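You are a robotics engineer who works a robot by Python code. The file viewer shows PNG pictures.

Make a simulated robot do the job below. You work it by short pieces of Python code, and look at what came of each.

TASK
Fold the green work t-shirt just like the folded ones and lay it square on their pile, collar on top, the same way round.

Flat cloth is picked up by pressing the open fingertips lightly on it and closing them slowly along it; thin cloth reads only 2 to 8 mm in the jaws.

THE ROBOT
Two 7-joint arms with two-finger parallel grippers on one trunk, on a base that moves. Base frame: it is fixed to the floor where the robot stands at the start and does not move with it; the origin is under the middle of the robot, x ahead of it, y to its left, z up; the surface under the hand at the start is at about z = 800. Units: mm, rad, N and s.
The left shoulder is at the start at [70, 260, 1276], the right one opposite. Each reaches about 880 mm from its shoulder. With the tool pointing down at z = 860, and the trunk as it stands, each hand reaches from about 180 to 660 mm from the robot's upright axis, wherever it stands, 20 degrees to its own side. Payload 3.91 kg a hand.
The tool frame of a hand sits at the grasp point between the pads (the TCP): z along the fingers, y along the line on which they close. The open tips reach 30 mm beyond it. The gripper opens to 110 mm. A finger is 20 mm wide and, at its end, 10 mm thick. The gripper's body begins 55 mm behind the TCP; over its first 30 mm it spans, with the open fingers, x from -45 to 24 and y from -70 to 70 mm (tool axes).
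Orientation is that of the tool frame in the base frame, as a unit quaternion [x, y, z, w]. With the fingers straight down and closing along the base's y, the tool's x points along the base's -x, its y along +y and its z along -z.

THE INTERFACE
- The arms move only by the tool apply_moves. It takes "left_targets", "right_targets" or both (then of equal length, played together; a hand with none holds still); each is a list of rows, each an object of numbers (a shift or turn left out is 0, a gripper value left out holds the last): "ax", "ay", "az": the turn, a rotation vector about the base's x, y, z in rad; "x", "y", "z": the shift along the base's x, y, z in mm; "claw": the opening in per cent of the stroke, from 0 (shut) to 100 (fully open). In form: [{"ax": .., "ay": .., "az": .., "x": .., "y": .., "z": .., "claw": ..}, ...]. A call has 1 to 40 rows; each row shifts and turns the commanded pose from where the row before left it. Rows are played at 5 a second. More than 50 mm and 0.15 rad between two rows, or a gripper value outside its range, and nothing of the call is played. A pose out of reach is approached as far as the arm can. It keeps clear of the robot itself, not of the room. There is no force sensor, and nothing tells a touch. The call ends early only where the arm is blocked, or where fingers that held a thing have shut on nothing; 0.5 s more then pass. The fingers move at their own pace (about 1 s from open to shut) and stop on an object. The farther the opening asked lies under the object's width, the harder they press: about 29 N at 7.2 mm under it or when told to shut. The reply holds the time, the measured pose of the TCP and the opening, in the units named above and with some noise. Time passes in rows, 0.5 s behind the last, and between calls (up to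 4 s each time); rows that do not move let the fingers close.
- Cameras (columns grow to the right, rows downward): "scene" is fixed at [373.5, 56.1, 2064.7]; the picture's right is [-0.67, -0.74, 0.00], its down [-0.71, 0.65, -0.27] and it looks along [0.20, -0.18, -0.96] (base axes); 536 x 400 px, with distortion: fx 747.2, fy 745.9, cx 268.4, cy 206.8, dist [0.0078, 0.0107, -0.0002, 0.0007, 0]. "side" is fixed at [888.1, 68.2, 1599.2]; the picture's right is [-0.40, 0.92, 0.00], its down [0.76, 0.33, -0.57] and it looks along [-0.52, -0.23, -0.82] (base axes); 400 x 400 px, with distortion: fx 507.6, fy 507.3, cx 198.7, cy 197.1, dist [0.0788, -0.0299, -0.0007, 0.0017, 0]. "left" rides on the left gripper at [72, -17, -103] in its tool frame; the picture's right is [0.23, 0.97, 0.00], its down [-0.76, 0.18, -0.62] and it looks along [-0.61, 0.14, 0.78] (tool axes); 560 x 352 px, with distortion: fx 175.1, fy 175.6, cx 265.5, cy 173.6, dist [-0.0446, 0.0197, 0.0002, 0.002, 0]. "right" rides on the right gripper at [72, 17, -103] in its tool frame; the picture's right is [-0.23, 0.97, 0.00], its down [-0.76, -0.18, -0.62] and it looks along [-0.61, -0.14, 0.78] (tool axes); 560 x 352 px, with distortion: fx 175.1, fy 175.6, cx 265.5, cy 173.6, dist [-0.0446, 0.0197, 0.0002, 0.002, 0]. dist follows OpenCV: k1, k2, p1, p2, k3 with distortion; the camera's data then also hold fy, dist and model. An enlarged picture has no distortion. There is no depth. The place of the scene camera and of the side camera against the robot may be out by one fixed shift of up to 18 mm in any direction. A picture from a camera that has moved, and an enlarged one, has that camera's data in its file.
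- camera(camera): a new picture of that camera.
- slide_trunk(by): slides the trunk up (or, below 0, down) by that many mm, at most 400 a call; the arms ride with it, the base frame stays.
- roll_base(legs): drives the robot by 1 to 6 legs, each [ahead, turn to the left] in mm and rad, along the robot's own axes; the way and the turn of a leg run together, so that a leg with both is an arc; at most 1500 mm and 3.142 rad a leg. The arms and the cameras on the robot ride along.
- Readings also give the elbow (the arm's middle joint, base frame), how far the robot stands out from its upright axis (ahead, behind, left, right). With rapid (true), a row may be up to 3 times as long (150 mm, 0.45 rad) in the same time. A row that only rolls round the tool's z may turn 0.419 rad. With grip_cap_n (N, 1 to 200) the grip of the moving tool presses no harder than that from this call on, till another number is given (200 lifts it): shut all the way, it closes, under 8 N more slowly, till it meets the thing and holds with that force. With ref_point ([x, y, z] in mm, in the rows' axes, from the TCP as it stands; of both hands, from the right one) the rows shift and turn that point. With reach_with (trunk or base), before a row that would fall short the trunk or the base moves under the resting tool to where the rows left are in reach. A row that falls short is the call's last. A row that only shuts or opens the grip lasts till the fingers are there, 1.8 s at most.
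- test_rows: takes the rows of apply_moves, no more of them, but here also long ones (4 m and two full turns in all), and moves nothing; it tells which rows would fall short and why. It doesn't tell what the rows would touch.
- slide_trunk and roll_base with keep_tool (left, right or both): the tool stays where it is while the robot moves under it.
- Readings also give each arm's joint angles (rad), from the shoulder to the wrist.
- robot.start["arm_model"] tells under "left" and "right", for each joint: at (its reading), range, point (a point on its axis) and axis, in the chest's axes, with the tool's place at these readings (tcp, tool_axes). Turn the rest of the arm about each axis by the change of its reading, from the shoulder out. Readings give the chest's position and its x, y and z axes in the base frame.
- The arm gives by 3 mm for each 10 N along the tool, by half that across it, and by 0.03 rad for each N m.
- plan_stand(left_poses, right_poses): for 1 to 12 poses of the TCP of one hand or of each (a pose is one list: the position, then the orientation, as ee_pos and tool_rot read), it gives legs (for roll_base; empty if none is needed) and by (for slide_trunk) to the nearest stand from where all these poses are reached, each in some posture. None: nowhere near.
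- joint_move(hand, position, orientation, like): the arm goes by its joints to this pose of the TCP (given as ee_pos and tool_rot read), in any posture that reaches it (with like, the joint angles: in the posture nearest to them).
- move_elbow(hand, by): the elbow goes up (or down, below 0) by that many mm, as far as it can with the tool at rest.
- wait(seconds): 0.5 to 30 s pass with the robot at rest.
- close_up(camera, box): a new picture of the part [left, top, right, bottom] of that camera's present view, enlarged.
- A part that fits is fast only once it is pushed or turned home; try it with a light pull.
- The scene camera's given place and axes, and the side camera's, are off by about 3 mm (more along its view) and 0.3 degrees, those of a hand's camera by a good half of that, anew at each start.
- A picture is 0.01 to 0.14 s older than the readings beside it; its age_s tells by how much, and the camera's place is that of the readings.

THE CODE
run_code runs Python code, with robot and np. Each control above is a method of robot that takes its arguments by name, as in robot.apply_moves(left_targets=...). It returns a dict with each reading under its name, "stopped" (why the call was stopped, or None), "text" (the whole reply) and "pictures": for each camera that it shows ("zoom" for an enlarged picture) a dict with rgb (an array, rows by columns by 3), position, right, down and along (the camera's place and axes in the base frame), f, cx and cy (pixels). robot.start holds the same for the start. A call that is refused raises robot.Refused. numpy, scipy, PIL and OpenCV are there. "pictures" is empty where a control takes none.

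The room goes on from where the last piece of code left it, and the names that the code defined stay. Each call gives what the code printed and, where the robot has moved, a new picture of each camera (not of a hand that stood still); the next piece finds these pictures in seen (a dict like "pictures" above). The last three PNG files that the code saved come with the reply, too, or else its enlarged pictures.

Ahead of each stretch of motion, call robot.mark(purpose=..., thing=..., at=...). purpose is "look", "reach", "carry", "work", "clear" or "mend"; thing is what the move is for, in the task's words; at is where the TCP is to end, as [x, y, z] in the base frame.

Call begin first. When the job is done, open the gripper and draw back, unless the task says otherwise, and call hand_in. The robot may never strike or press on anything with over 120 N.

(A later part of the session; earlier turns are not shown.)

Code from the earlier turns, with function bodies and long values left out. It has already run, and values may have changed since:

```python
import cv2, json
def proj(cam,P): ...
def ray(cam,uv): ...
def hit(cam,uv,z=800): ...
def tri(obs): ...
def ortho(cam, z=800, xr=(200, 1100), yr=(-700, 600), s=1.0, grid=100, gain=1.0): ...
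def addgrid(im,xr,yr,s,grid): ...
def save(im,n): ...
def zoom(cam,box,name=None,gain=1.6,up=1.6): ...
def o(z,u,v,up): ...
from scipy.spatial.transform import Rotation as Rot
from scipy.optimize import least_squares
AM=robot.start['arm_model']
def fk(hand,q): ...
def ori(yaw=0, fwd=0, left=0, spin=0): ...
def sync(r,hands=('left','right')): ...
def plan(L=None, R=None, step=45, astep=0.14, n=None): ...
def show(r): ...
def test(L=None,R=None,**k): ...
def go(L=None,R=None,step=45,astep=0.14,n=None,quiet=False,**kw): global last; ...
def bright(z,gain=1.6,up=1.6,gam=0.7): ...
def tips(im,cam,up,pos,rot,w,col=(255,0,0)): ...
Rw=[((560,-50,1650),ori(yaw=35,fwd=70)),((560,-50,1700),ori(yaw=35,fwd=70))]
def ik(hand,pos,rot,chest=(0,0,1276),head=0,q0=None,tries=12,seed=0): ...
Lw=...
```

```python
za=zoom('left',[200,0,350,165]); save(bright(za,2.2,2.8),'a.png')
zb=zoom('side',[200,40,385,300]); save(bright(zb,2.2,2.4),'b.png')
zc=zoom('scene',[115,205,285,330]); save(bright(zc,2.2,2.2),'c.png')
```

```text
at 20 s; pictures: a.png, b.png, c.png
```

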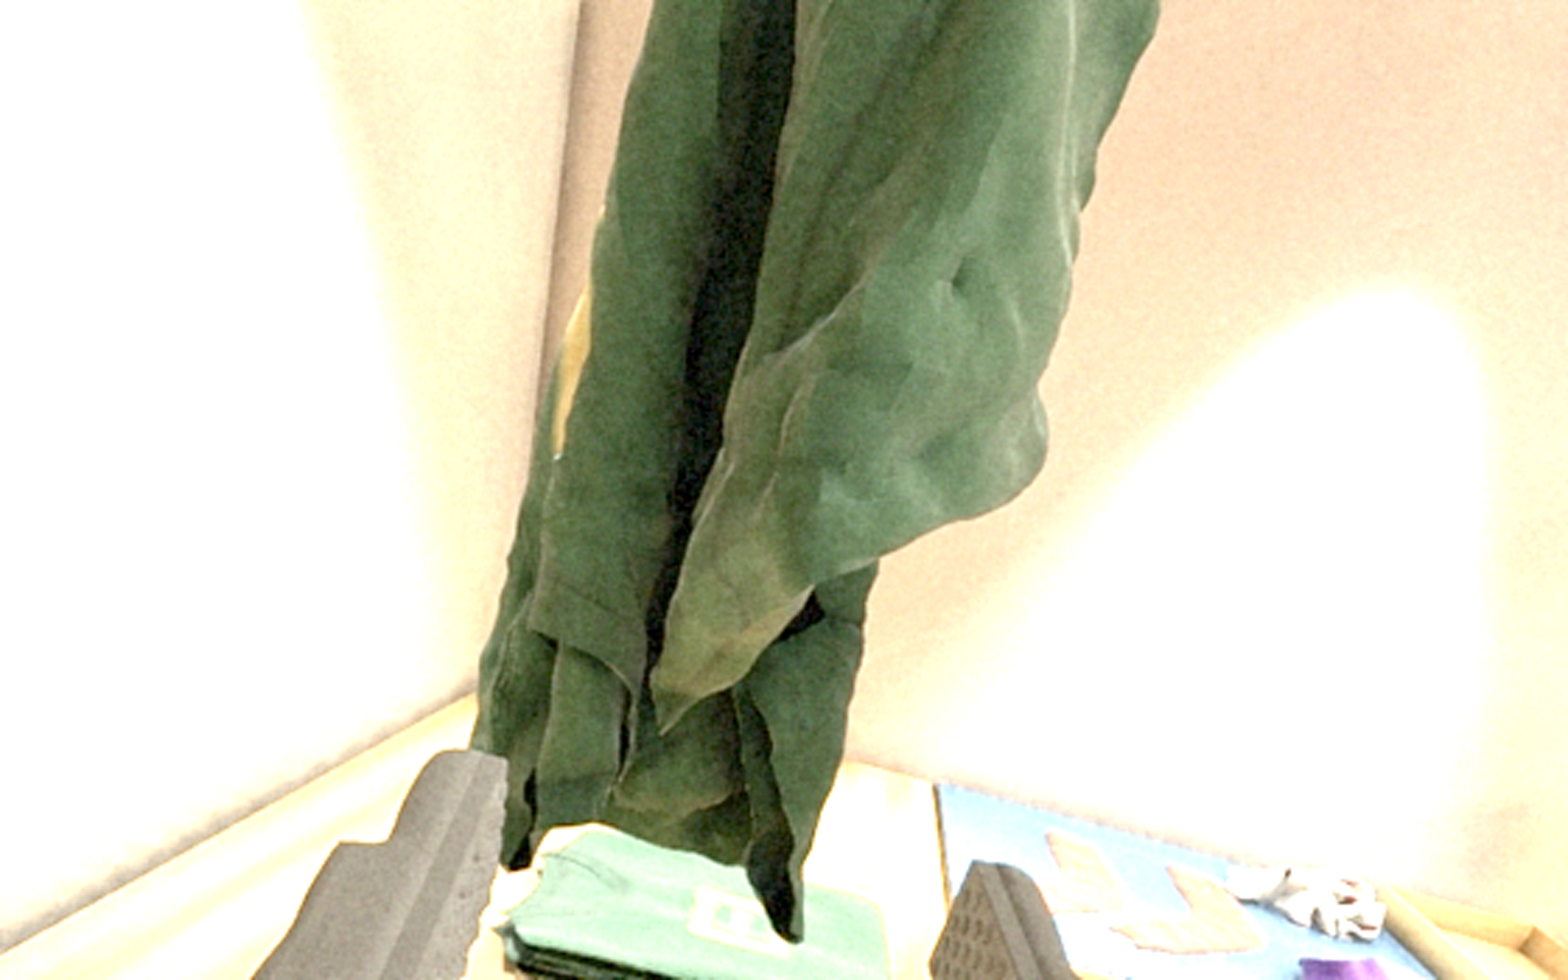

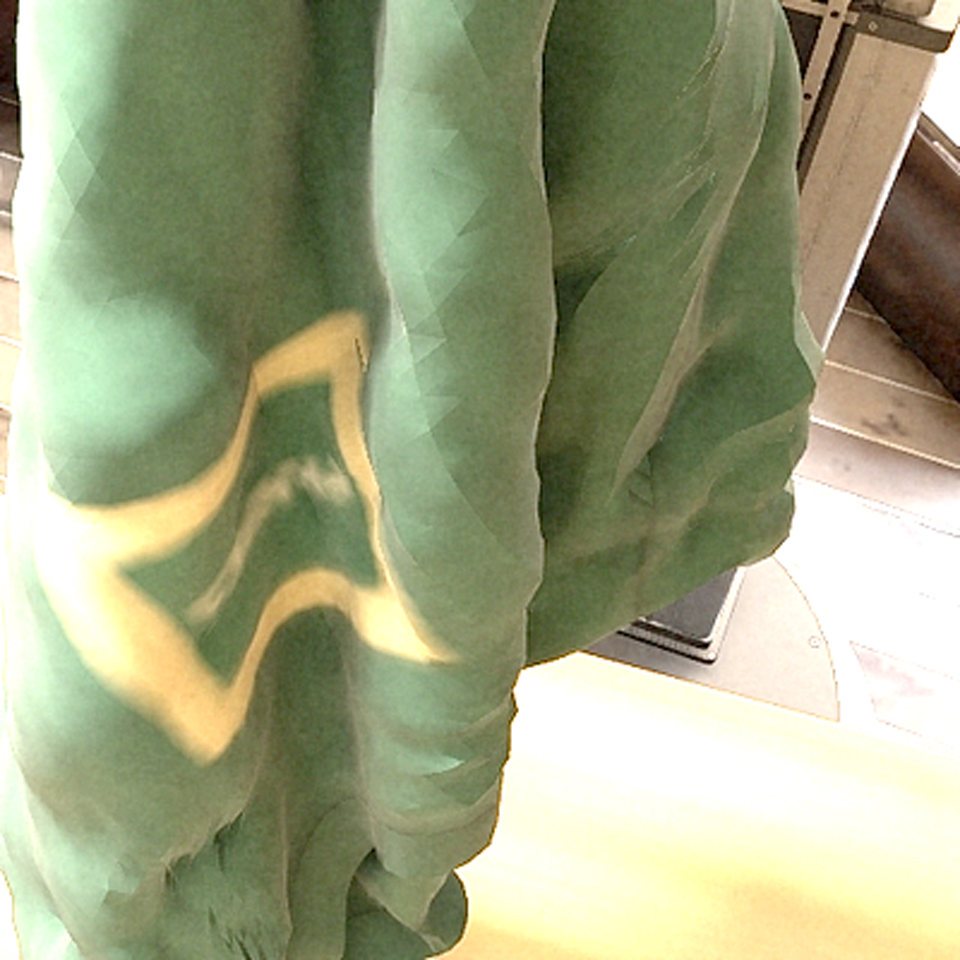

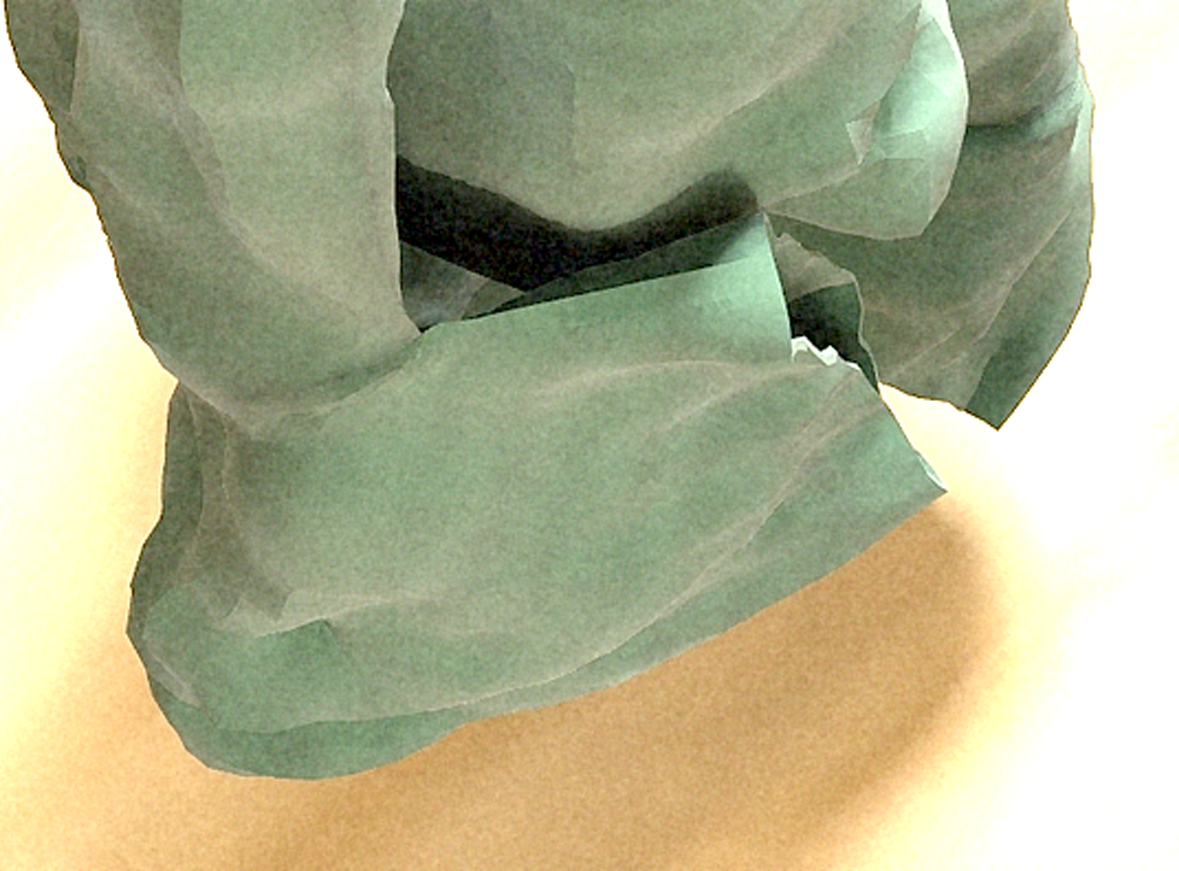

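```python
def epi(im,cam,up,ob,col=(255,0,0),rng=(100,700)):
    o_,d=ray(*ob); P=o_+d*np.linspace(*rng,60)[:,None]
    uv=(proj(cam,P)+.5)*up-.5; uv=uv[~np.isnan(uv).any(1)]
    cv2.polylines(im,[uv.round().astype(np.int32)],False,col,1)
pts=[(665,735),(740,682),(780,635),(812,588),(880,556),(960,520),(1040,470)]
cols=[(255,0,0),(255,128,0),(255,255,0),(0,0,255),(255,0,255),(0,255,255),(0,0,0)]
ib=bright(zb,2.0,2.4); ic=bright(zc,2.0,2.2)
for p,c in zip(pts,cols):
    epi(ib,zb,2.4,o(za,*p,2.8),c); epi(ic,zc,2.2,o(za,*p,2.8),c)
save(ib,'b.png');save(ic,'c.png')
```

```text
at 20 s; pictures: b.png, c.png
```

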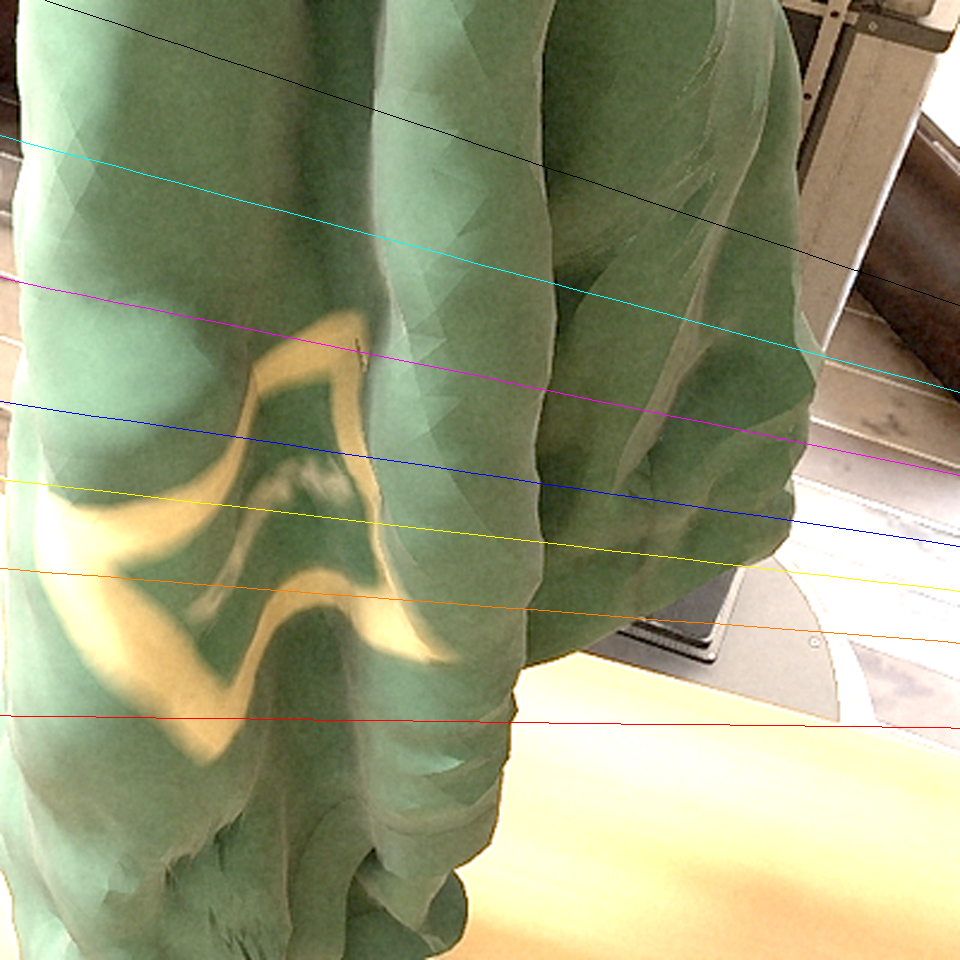

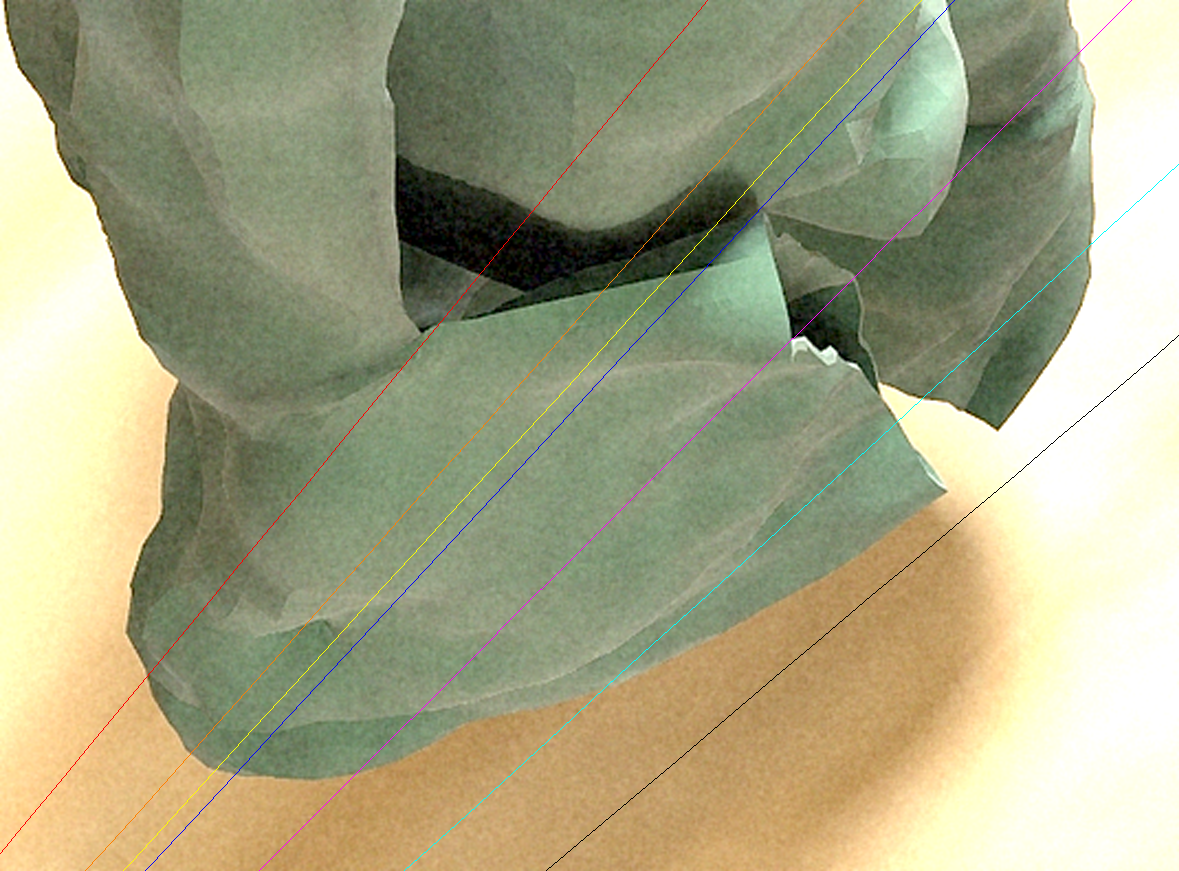

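```python
for p,q in [((740,682),(615,628)),((780,635),(750,567)),((812,588),(793,520)),((880,556),(808,440)),((960,520),(820,355))]:
    print(tri([o(za,*p,2.8),o(zb,*q,2.4)]))
r=robot.wait(seconds=2)
za=zoom('left',[200,0,350,165]); save(bright(za,2.2,2.8),'a.png')
zb=zoom('side',[200,40,385,300]); save(bright(zb,2.2,2.4),'b.png')
zc=zoom('scene',[115,205,285,330]); save(bright(zc,2.2,2.2),'c.png')
```

```text
(array([ 572.08011295,   56.67742281, 1148.49357106]), [1.7, 1.7])
(array([ 556.55082943,   86.06568744, 1172.60188926]), [0.1, 0.1])
(array([ 549.49880849,   92.17512091, 1188.72894472]), [0.1, 0.1])
(array([ 532.6945671 ,   88.73921638, 1201.70538778]), [0.4, 0.4])
(array([ 514.15463129,   84.07906402, 1215.42007654]), [0.1, 0.1])
at 22 s; pictures: scene, side, a.png, b.png, c.png
```

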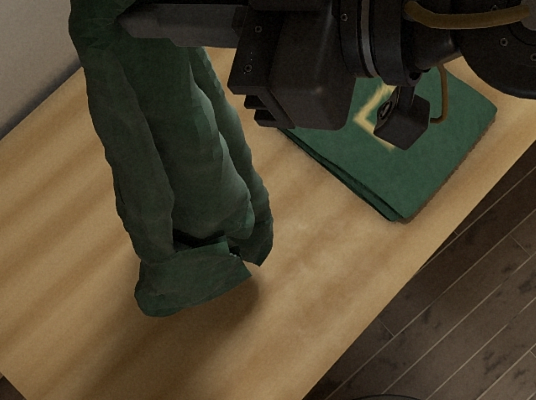

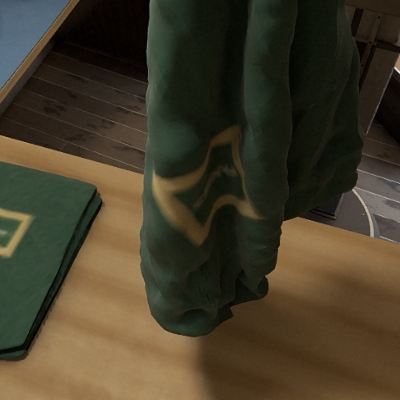

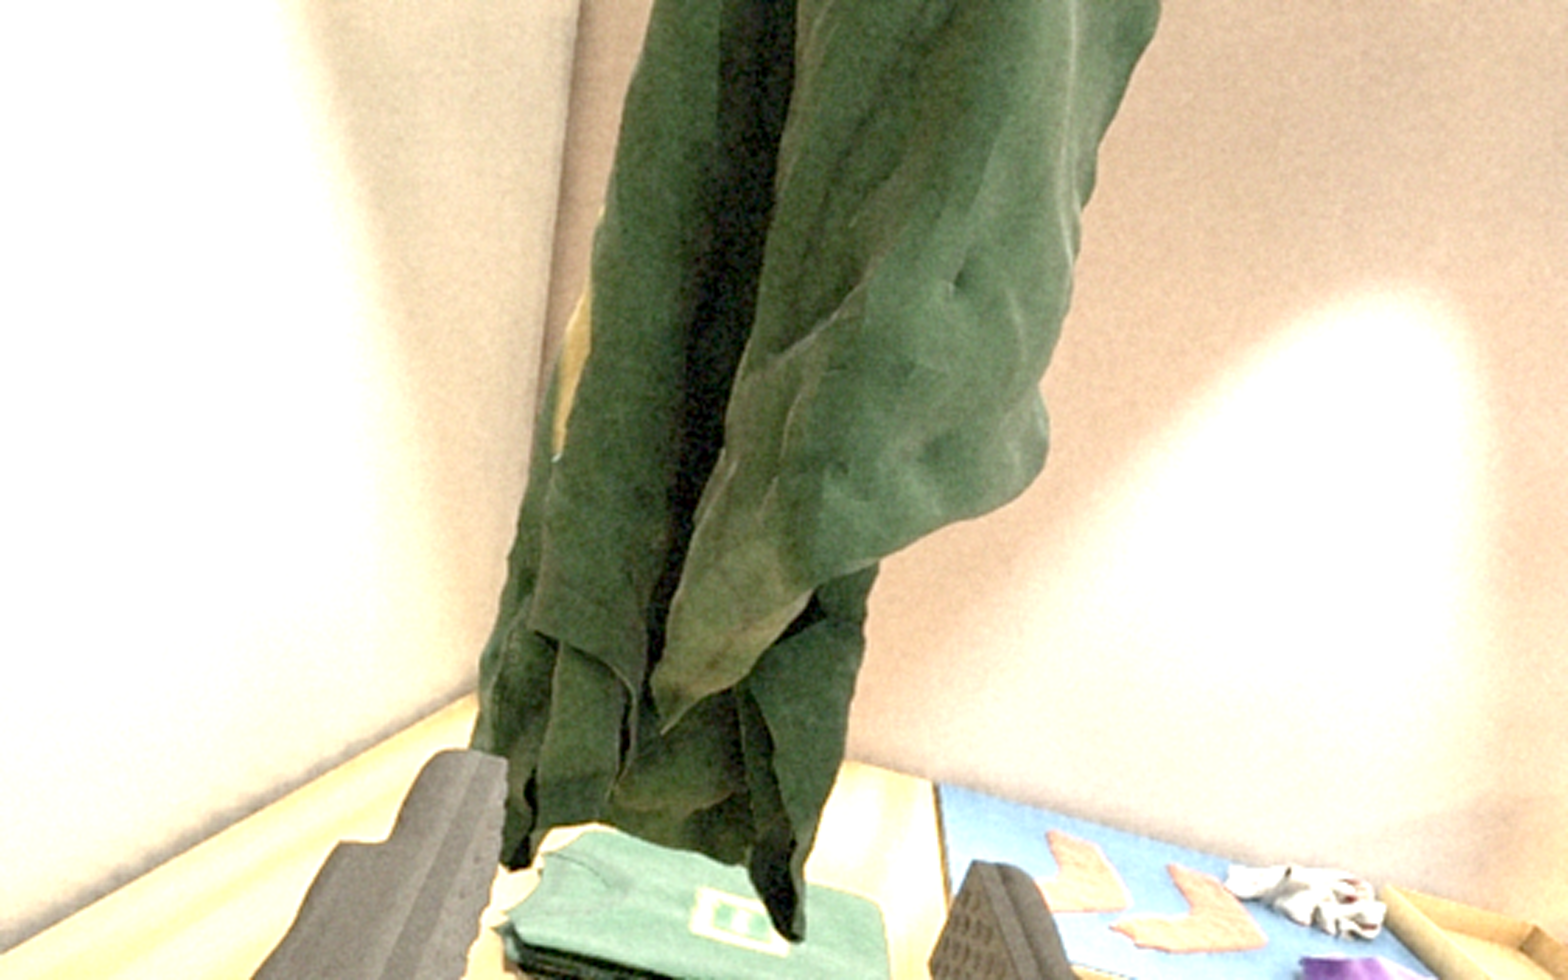

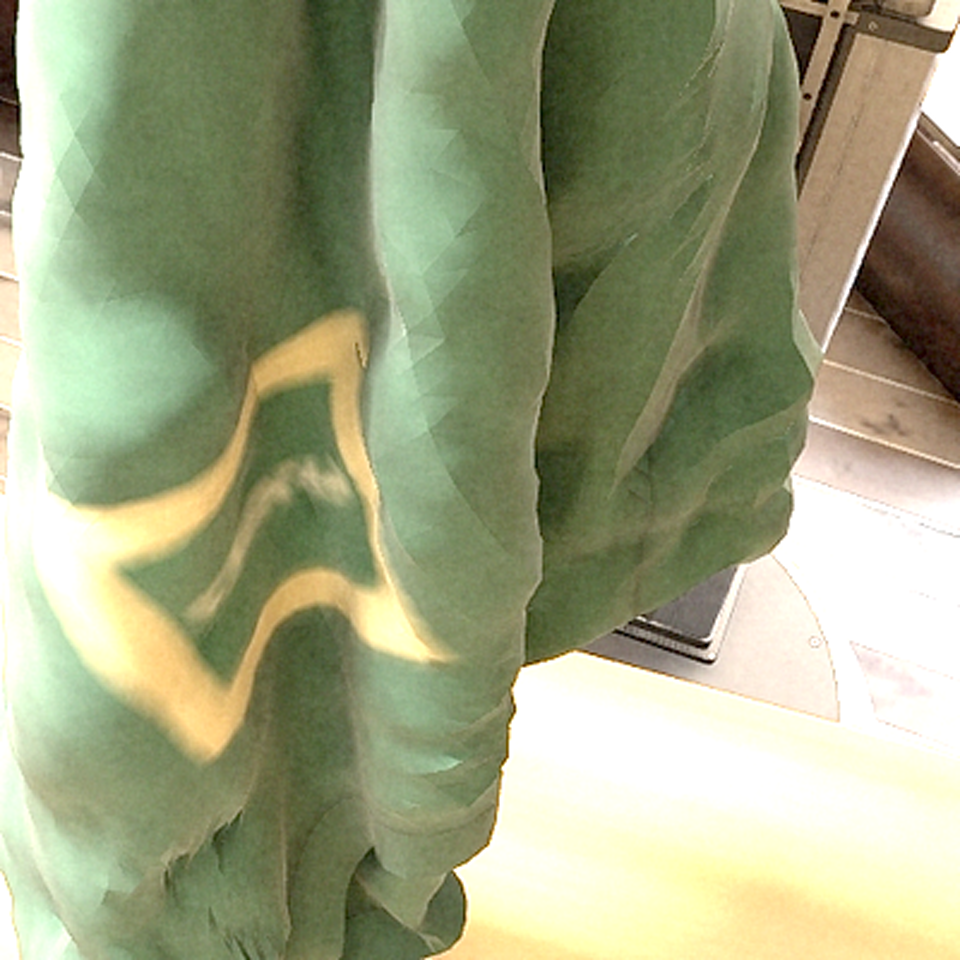

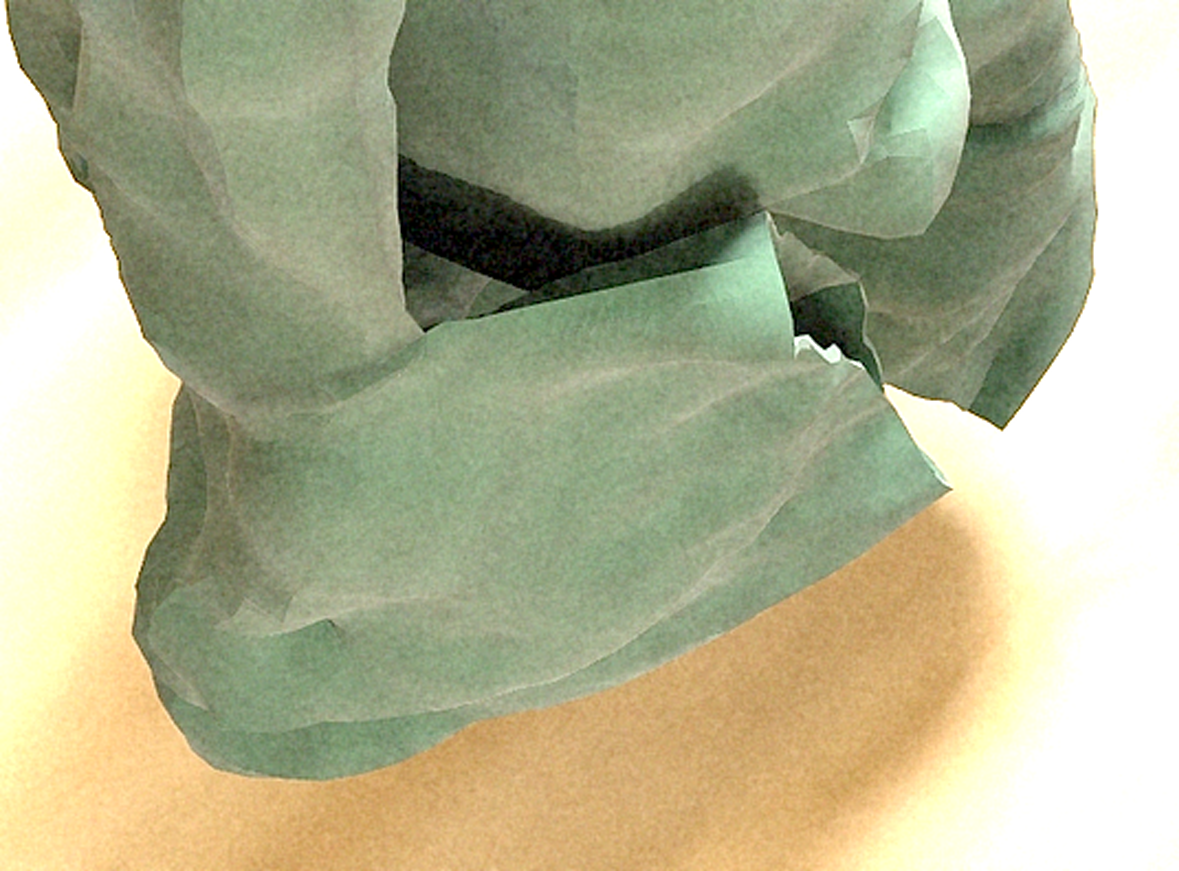

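```python
for q in [(400,720),(450,720),(350,720)]: print(tri([o(za,665,735,2.8),o(zb,*q,2.4)]))
z1=zoom('left',[238,72,300,135]); save(bright(z1,2.6,2.4),'a.png')
z2=zoom('side',[280,150,370,230]); save(bright(z2,2.6,2.4),'b.png')
```

```text
(array([ 605.02865016,    6.74428221, 1110.08716627]), [0.2, 0.2])
(array([ 601.54880646,   20.89992038, 1114.16187333]), [0.3, 0.3])
(array([ 608.56817901,   -7.65401169, 1105.94266374]), [0.1, 0.1])
at 22 s; pictures: a.png, b.png
```

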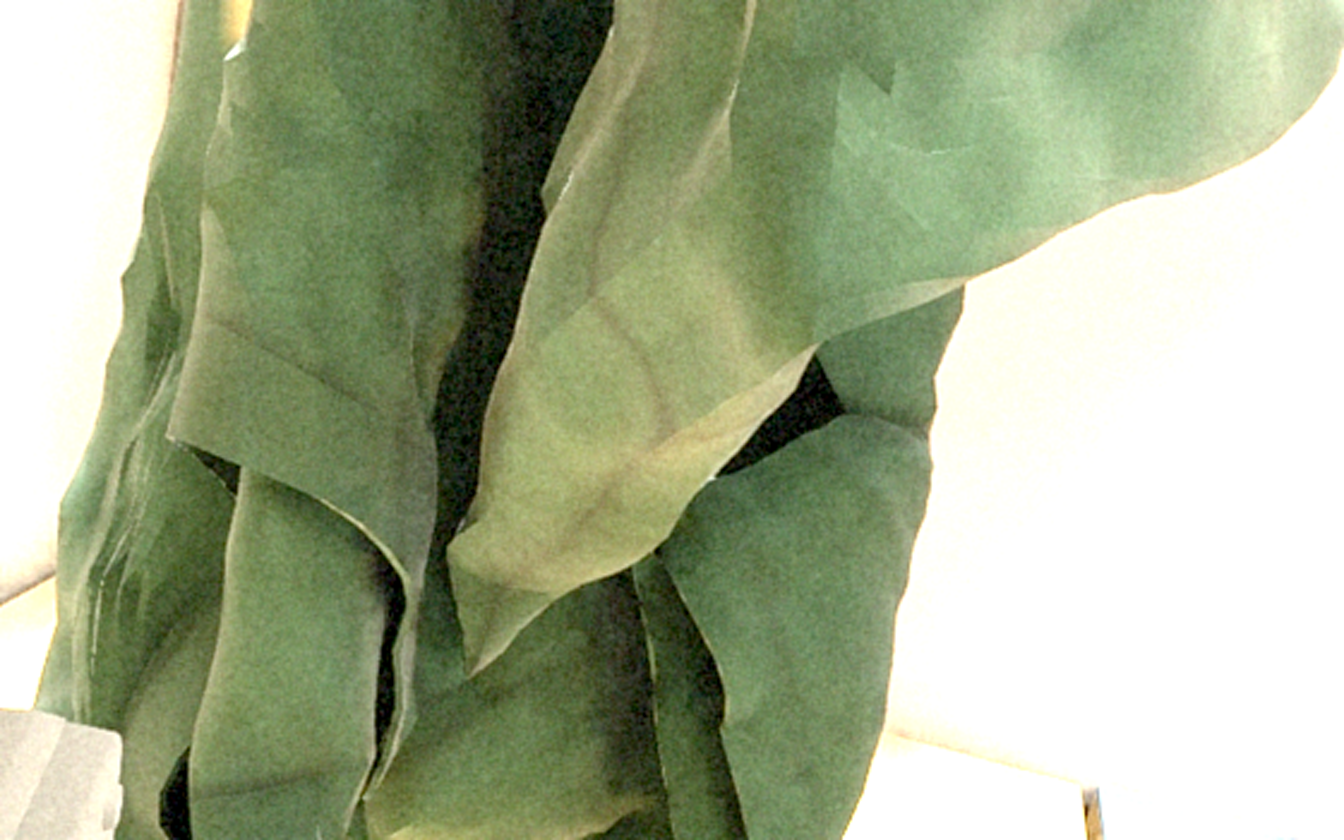

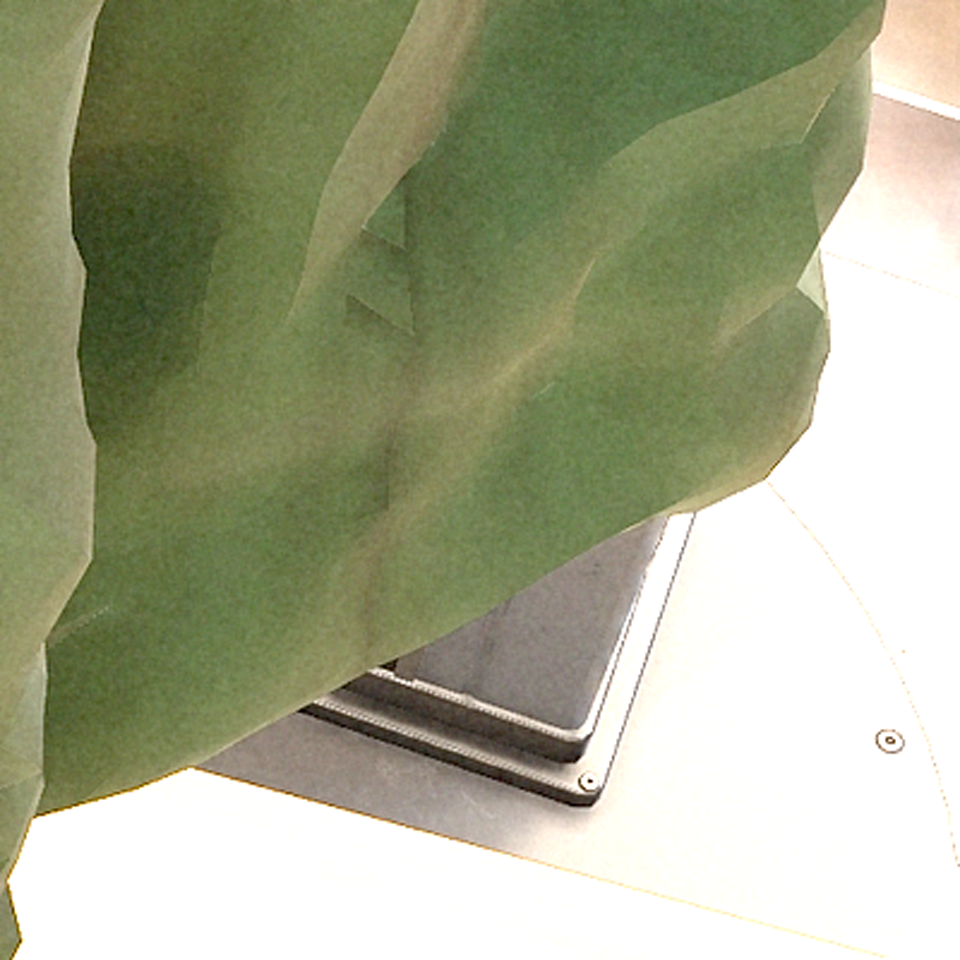

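```python
Sh,e=tri([o(z1,668,438,2.4),o(z2,368,665,2.4)]); print(Sh,e)
Rg=ori(yaw=-59,fwd=132,spin=180); d=Rg.apply([0,0,1]); print(d)
pre=Sh-75*d
Lw=[((520,200,1115),ori(yaw=-65,fwd=118,spin=180),55),(pre,Rg,50)]
test(L=Lw+[(Sh-3*d,)])
robot.mark(purpose='reach',thing='shoulder of the green t-shirt',at=list(Sh.round()))
r=go(L=Lw)
z1=zoom('left',[170,20,380,200]); im=bright(z1,2.2,2.2); tips(im,z1,2.2,Sh-3*d,Rg,55)
uv=(proj(z1,Sh)+.5)*2.2; cv2.circle(im,tuple(uv.astype(int)),5,(0,0,255),1); save(im,'a.png')
```

```text
[ 574.46009191   60.76141153 1164.92794409] [4.3, 4.3]
[ 0.38274788 -0.63699944  0.66913061]
8 rows: every row is in reach
left [ 546.4  109.5 1115.1] err [0.6 1.  0.4] aerr 0.004 w 55.1 q [0.853, 0.607, -1.639, 1.649, 1.079, 0.471, -1.986] elb [316.0, 450.0, 1059.0]
right [ 560.   -51.2 1699.1] err [ 0.  -1.2 -0.9] aerr 0.003 w 4.8 q [2.628, 0.213, -1.522, 0.946, -1.15, 0.326, 2.115] elb [253.0, -310.0, 1605.0]
t 23.3 stopped None base [0.7, 2.5, -0.001] chest z 1276.1
at 23 s; pictures: scene, left, side, a.png
```

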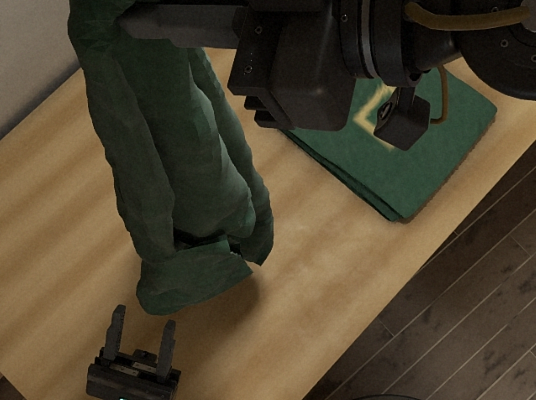

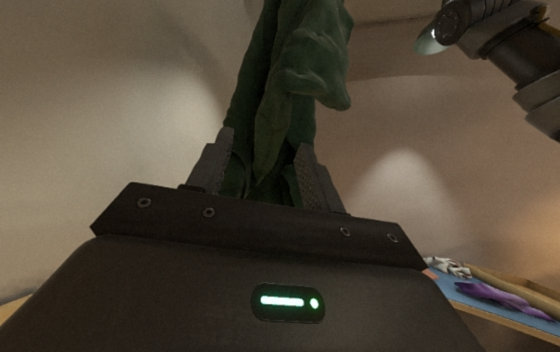

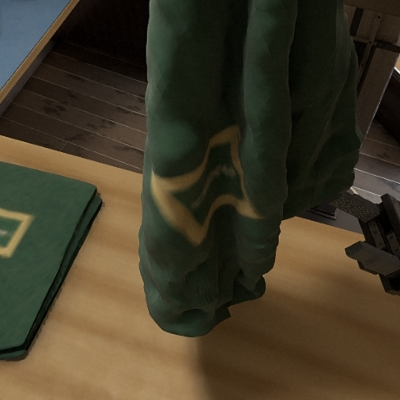

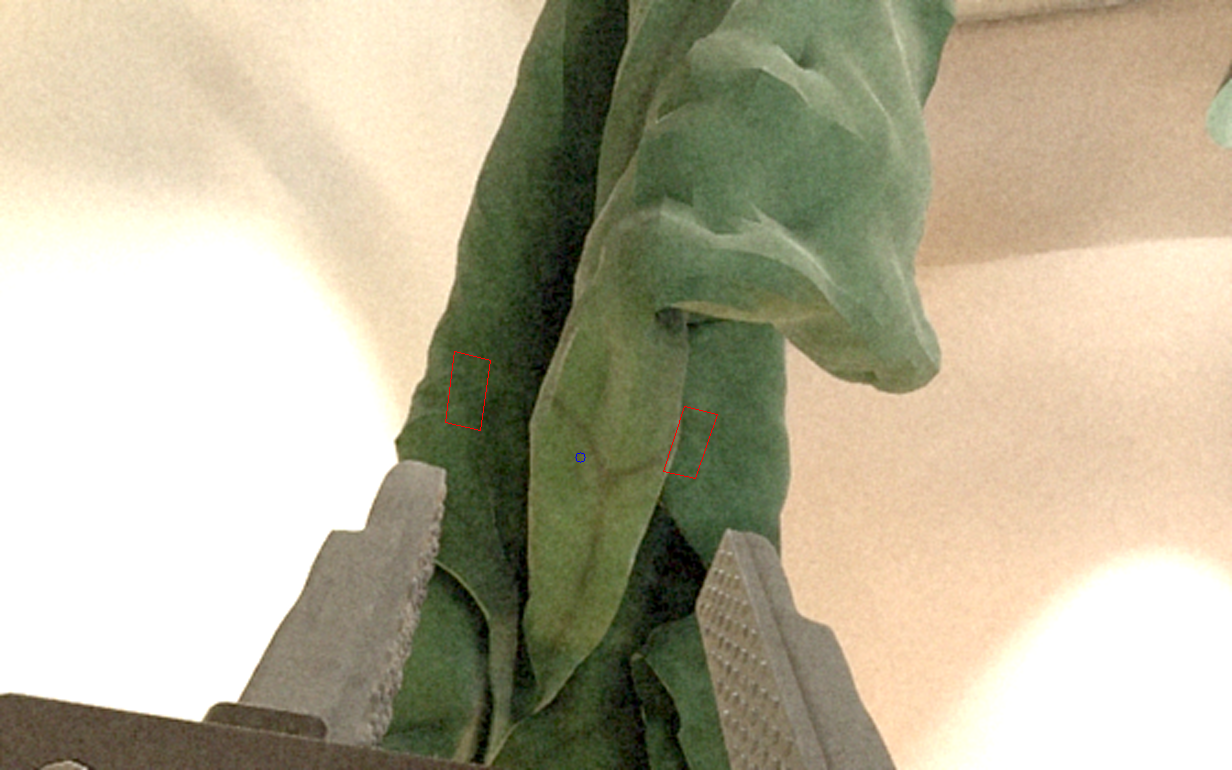

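```python
o_,d_=ray(*o(z1,600,470,2.2)); Sh2=o_+d_*np.dot(Sh-o_,d_); print(Sh2, tri([o(z1,600,470,2.2),o(za,741,643,2.8)]))
G=Sh2-2*d
r=go(L=[(G-40*d,Rg,56),(G,Rg,56)],step=[25,15],quiet=True)
z1=zoom('left',[170,20,380,200]); save(bright(z1,2.2,1.6),'a.png')
r=go(L=[(None,None,0),(None,None,0)],n=[4,2])
z1=zoom('left',[170,20,380,200]); save(bright(z1,2.2,1.6),'b.png')
```

```text
[ 569.67593028   57.7796775  1162.6398126 ] (array([ 571.83527652,   56.67020121, 1162.49025115]), [1.7, 1.7])
left [ 569.1   59.9 1161.4] err [0.2 0.8 0.1] aerr 0.006 w 3.2 q [0.958, 0.515, -1.634, 1.663, 1.011, 0.332, -2.025] elb [351.0, 420.0, 1077.0]
right [ 560.   -50.6 1699.1] err [ 0.  -0.6 -0.9] aerr 0.001 w 4.8 q [2.628, 0.213, -1.522, 0.946, -1.152, 0.326, 2.115] elb [253.0, -310.0, 1605.0]
t 37.8 stopped None base [0.7, 2.5, -0.001] chest z 1276.1
at 38 s; pictures: scene, left, side, a.png, b.png
```

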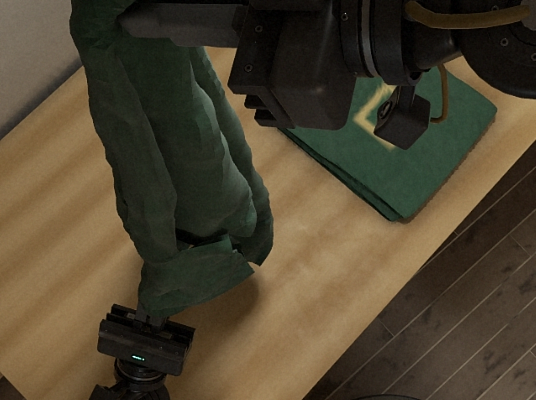

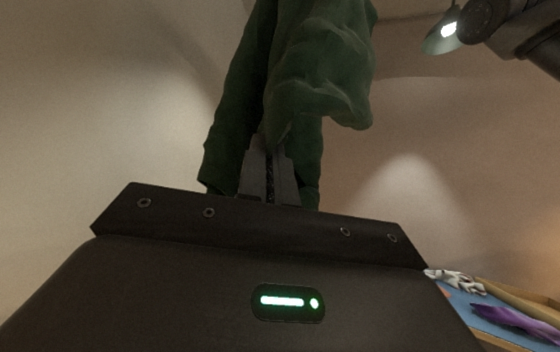

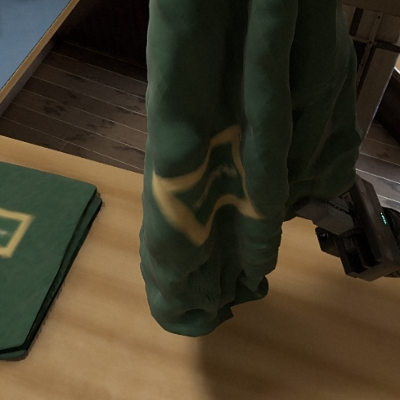

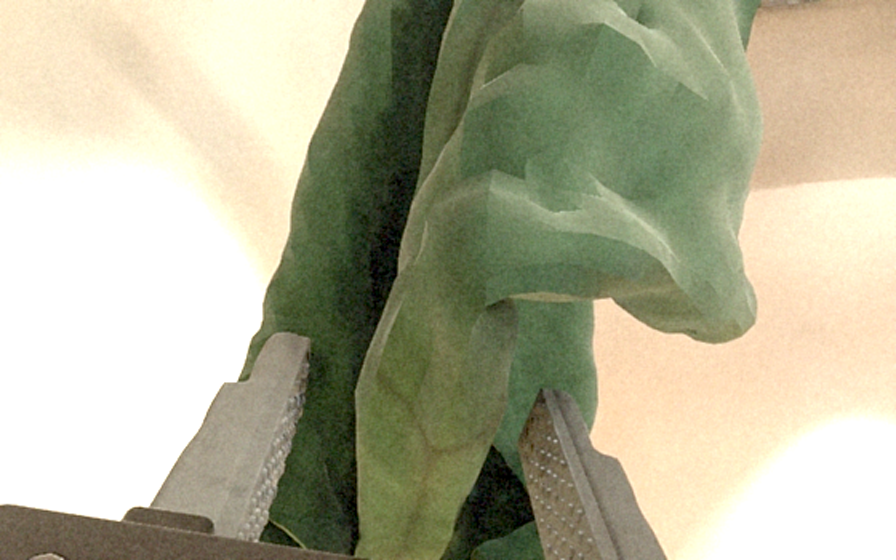

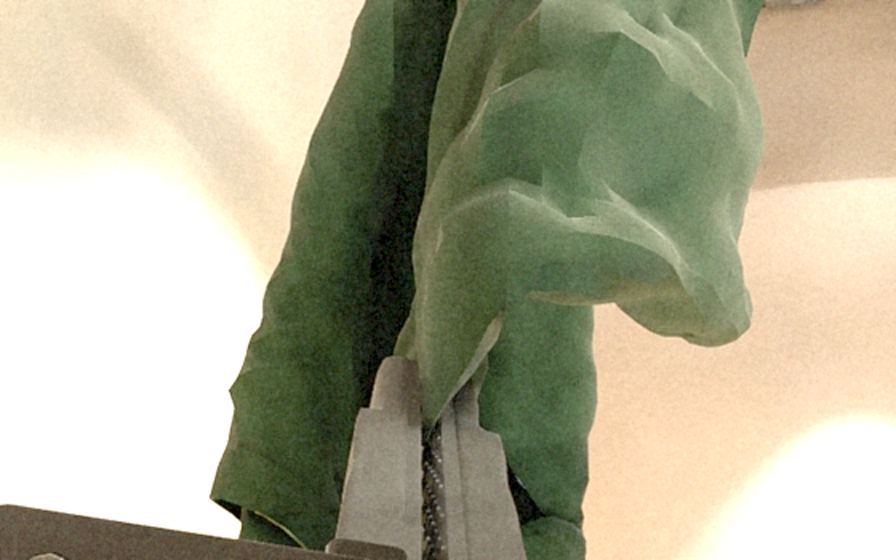

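```python
Lw=[((570,70,1280),ori(yaw=-65,fwd=110,spin=180)),((570,60,1450),ori(yaw=-70,fwd=75,spin=180)),((560,30,1600),ori(yaw=-75,fwd=45,spin=180))]
Rw=[((550,-230,1620),ori(yaw=35,fwd=65)),((530,-300,1430),ori(yaw=40,fwd=45)),((520,-220,1180),ori(yaw=40,fwd=20))]
test(L=Lw,R=Rw)
Lw2=[((560,30,1600),ori(yaw=-80,fwd=40,spin=270)),((560,30,1600),ori(yaw=-85,fwd=40,spin=360))]
Rw2=[((480,-320,1200),ori(yaw=50,fwd=45)),((480,-320,1200),ori(yaw=65,fwd=85))]
test(L=Lw+Lw2,R=Rw+Rw2)
print(ik('left',(560,30,1600),ori(yaw=-85,fwd=40,spin=360)))
print(ik('right',(480,-320,1200),ori(yaw=65,fwd=85)))
print(ik('right',(480,-320,1200),ori(yaw=65,fwd=85,spin=180)))
```

```text
16 rows: every row is in reach
38 rows: every row is in reach
(array([ 2.51,  0.02, -2.25,  0.54, -0.1 ,  1.67,  2.21]), np.float64(0.001), np.float64(0.31), array([ 310.,  244., 1570.]))
(array([ 0.25,  1.17,  0.03,  2.06, -0.66,  0.52,  1.28]), np.float64(0.0), np.float64(0.45), array([ 136., -609., 1143.]))
(array([ 0.26,  1.29, -0.12,  2.07, -0.46,  0.53, -1.82]), np.float64(0.0), np.float64(0.44), array([ 127., -623., 1179.]))
at 38 s; pictures: scene, side
```

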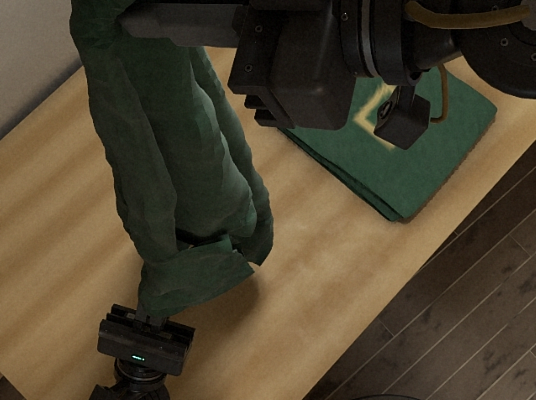

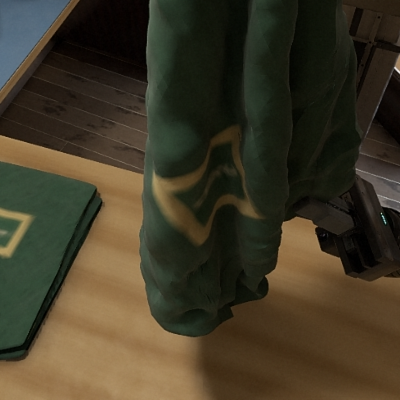

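```python
robot.mark(purpose='work',thing='green t-shirt: turn it upright by the shoulder',at=[560,30,1600])
r=go(L=Lw,R=Rw,step=40)
```

```text
left [ 560.8   29.5 1599.3] err [ 0.8 -0.5 -0.7] aerr 0.005 w 3.2 q [2.587, 0.068, -2.136, 0.712, -0.648, 1.412, -1.258] elb [284.0, 260.0, 1589.0]
right [ 520.7 -222.2 1178.5] err [ 0.7 -2.2 -1.5] aerr 0.002 w 4.8 q [2.124, 0.723, -1.831, 2.03, -1.194, 0.215, 2.238] elb [333.0, -488.0, 1428.0]
t 42.7 stopped None base [0.7, 2.5, -0.001] chest z 1275.4
at 43 s; pictures: scene, right, left, side
```

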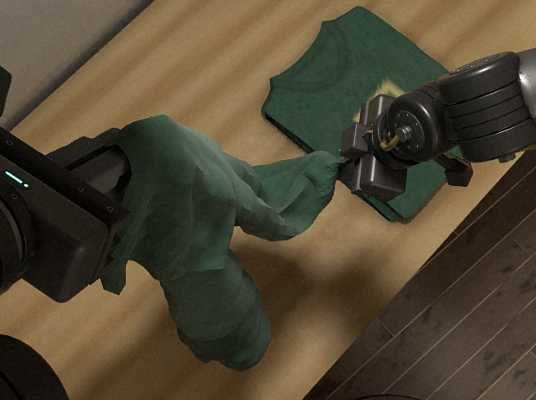

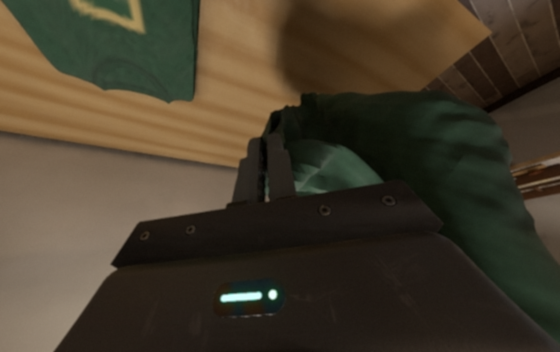

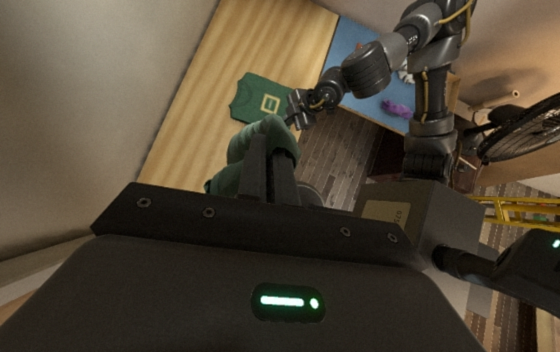

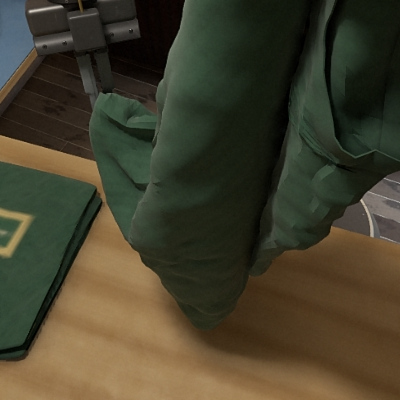

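```python
robot.mark(purpose='clear',thing='hem corner of the green t-shirt',at=[520,-222,1180])
r=go(R=[(None,None,45)],quiet=True)
robot.mark(purpose='reach',thing='other shoulder of the green t-shirt',at=[480,-320,1200])
Lw2=[((560,30,1600),ori(yaw=-80,fwd=40,spin=240)),((560,30,1600),ori(yaw=-85,fwd=35,spin=360))]
Rw2=[((480,-320,1200),ori(yaw=50,fwd=35),55),((480,-320,1200),ori(yaw=65,fwd=75),55)]
r=go(L=Lw2,R=Rw2)
r=robot.wait(seconds=1.5)
```

```text
left [ 560.9   30.6 1599.5] err [ 0.9  0.6 -0.5] aerr 0.005 w 3.2 q [2.421, -0.127, -2.347, 0.182, -0.112, 1.925, 2.175] elb [332.0, 190.0, 1542.0]
right [ 480.  -320.6 1199.5] err [ 0.  -0.6 -0.5] aerr 0.007 w 61.0 q [1.81, 1.485, -1.847, 2.091, -0.262, 0.511, 1.424] elb [132.0, -635.0, 1282.0]
t 50.5 stopped None base [0.7, 2.5, -0.001] chest z 1275.7
at 52 s; pictures: scene, right, left, side
```

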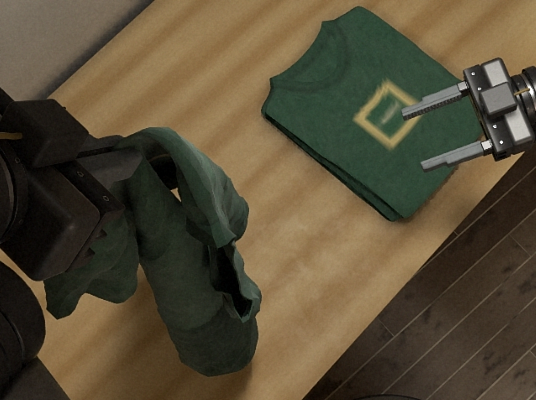

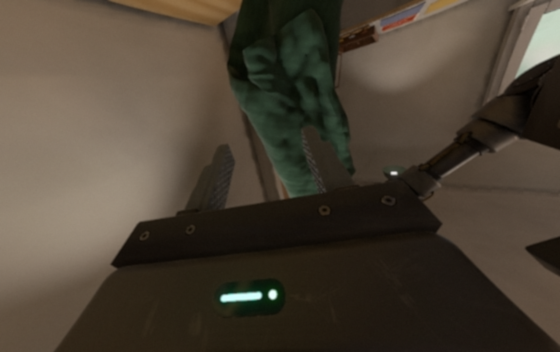

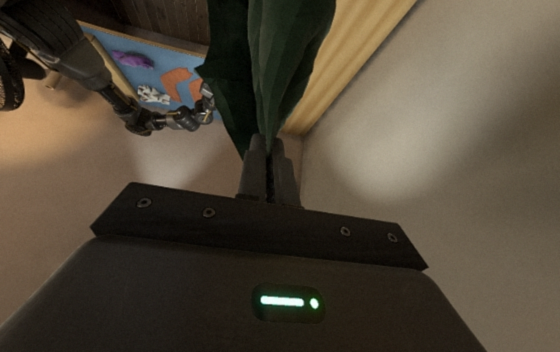

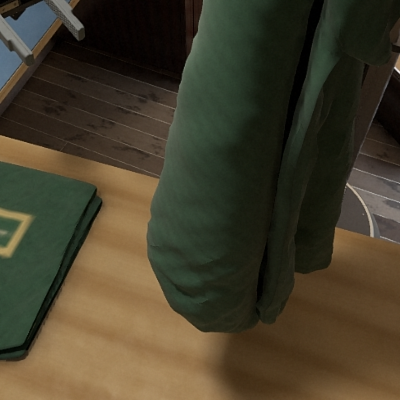

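```python
show(robot.wait(seconds=0.5))
za=zoom('right',[215,0,375,200]); save(bright(za,2.0,2.8)[::-1,::-1].copy(),'a.png')
zc=zoom('scene',[140,150,290,385]); save(bright(zc,2.0,2.4),'c.png')
zb=zoom('left',[180,0,350,170]); save(bright(zb,2.4,2.4),'b.png')
print(za['rgb'].shape)
```

```text
left [ 560.6   30.1 1599.9] err [ 0.6  0.1 -0.1] aerr 0.006 w 3.2 q [2.421, -0.126, -2.34, 0.182, -0.094, 1.925, 2.192] elb [332.0, 191.0, 1541.0]
right [ 480.  -321.1 1199.2] err [ 0.  -1.1 -0.8] aerr 0.007 w 61.0 q [1.81, 1.485, -1.847, 2.089, -0.262, 0.511, 1.422] elb [132.0, -635.0, 1282.0]
t 54.1 stopped None base [0.7, 2.5, -0.001] chest z 1275.7
(350, 560, 3)
at 54 s; pictures: scene, side, a.png, c.png, b.png
```

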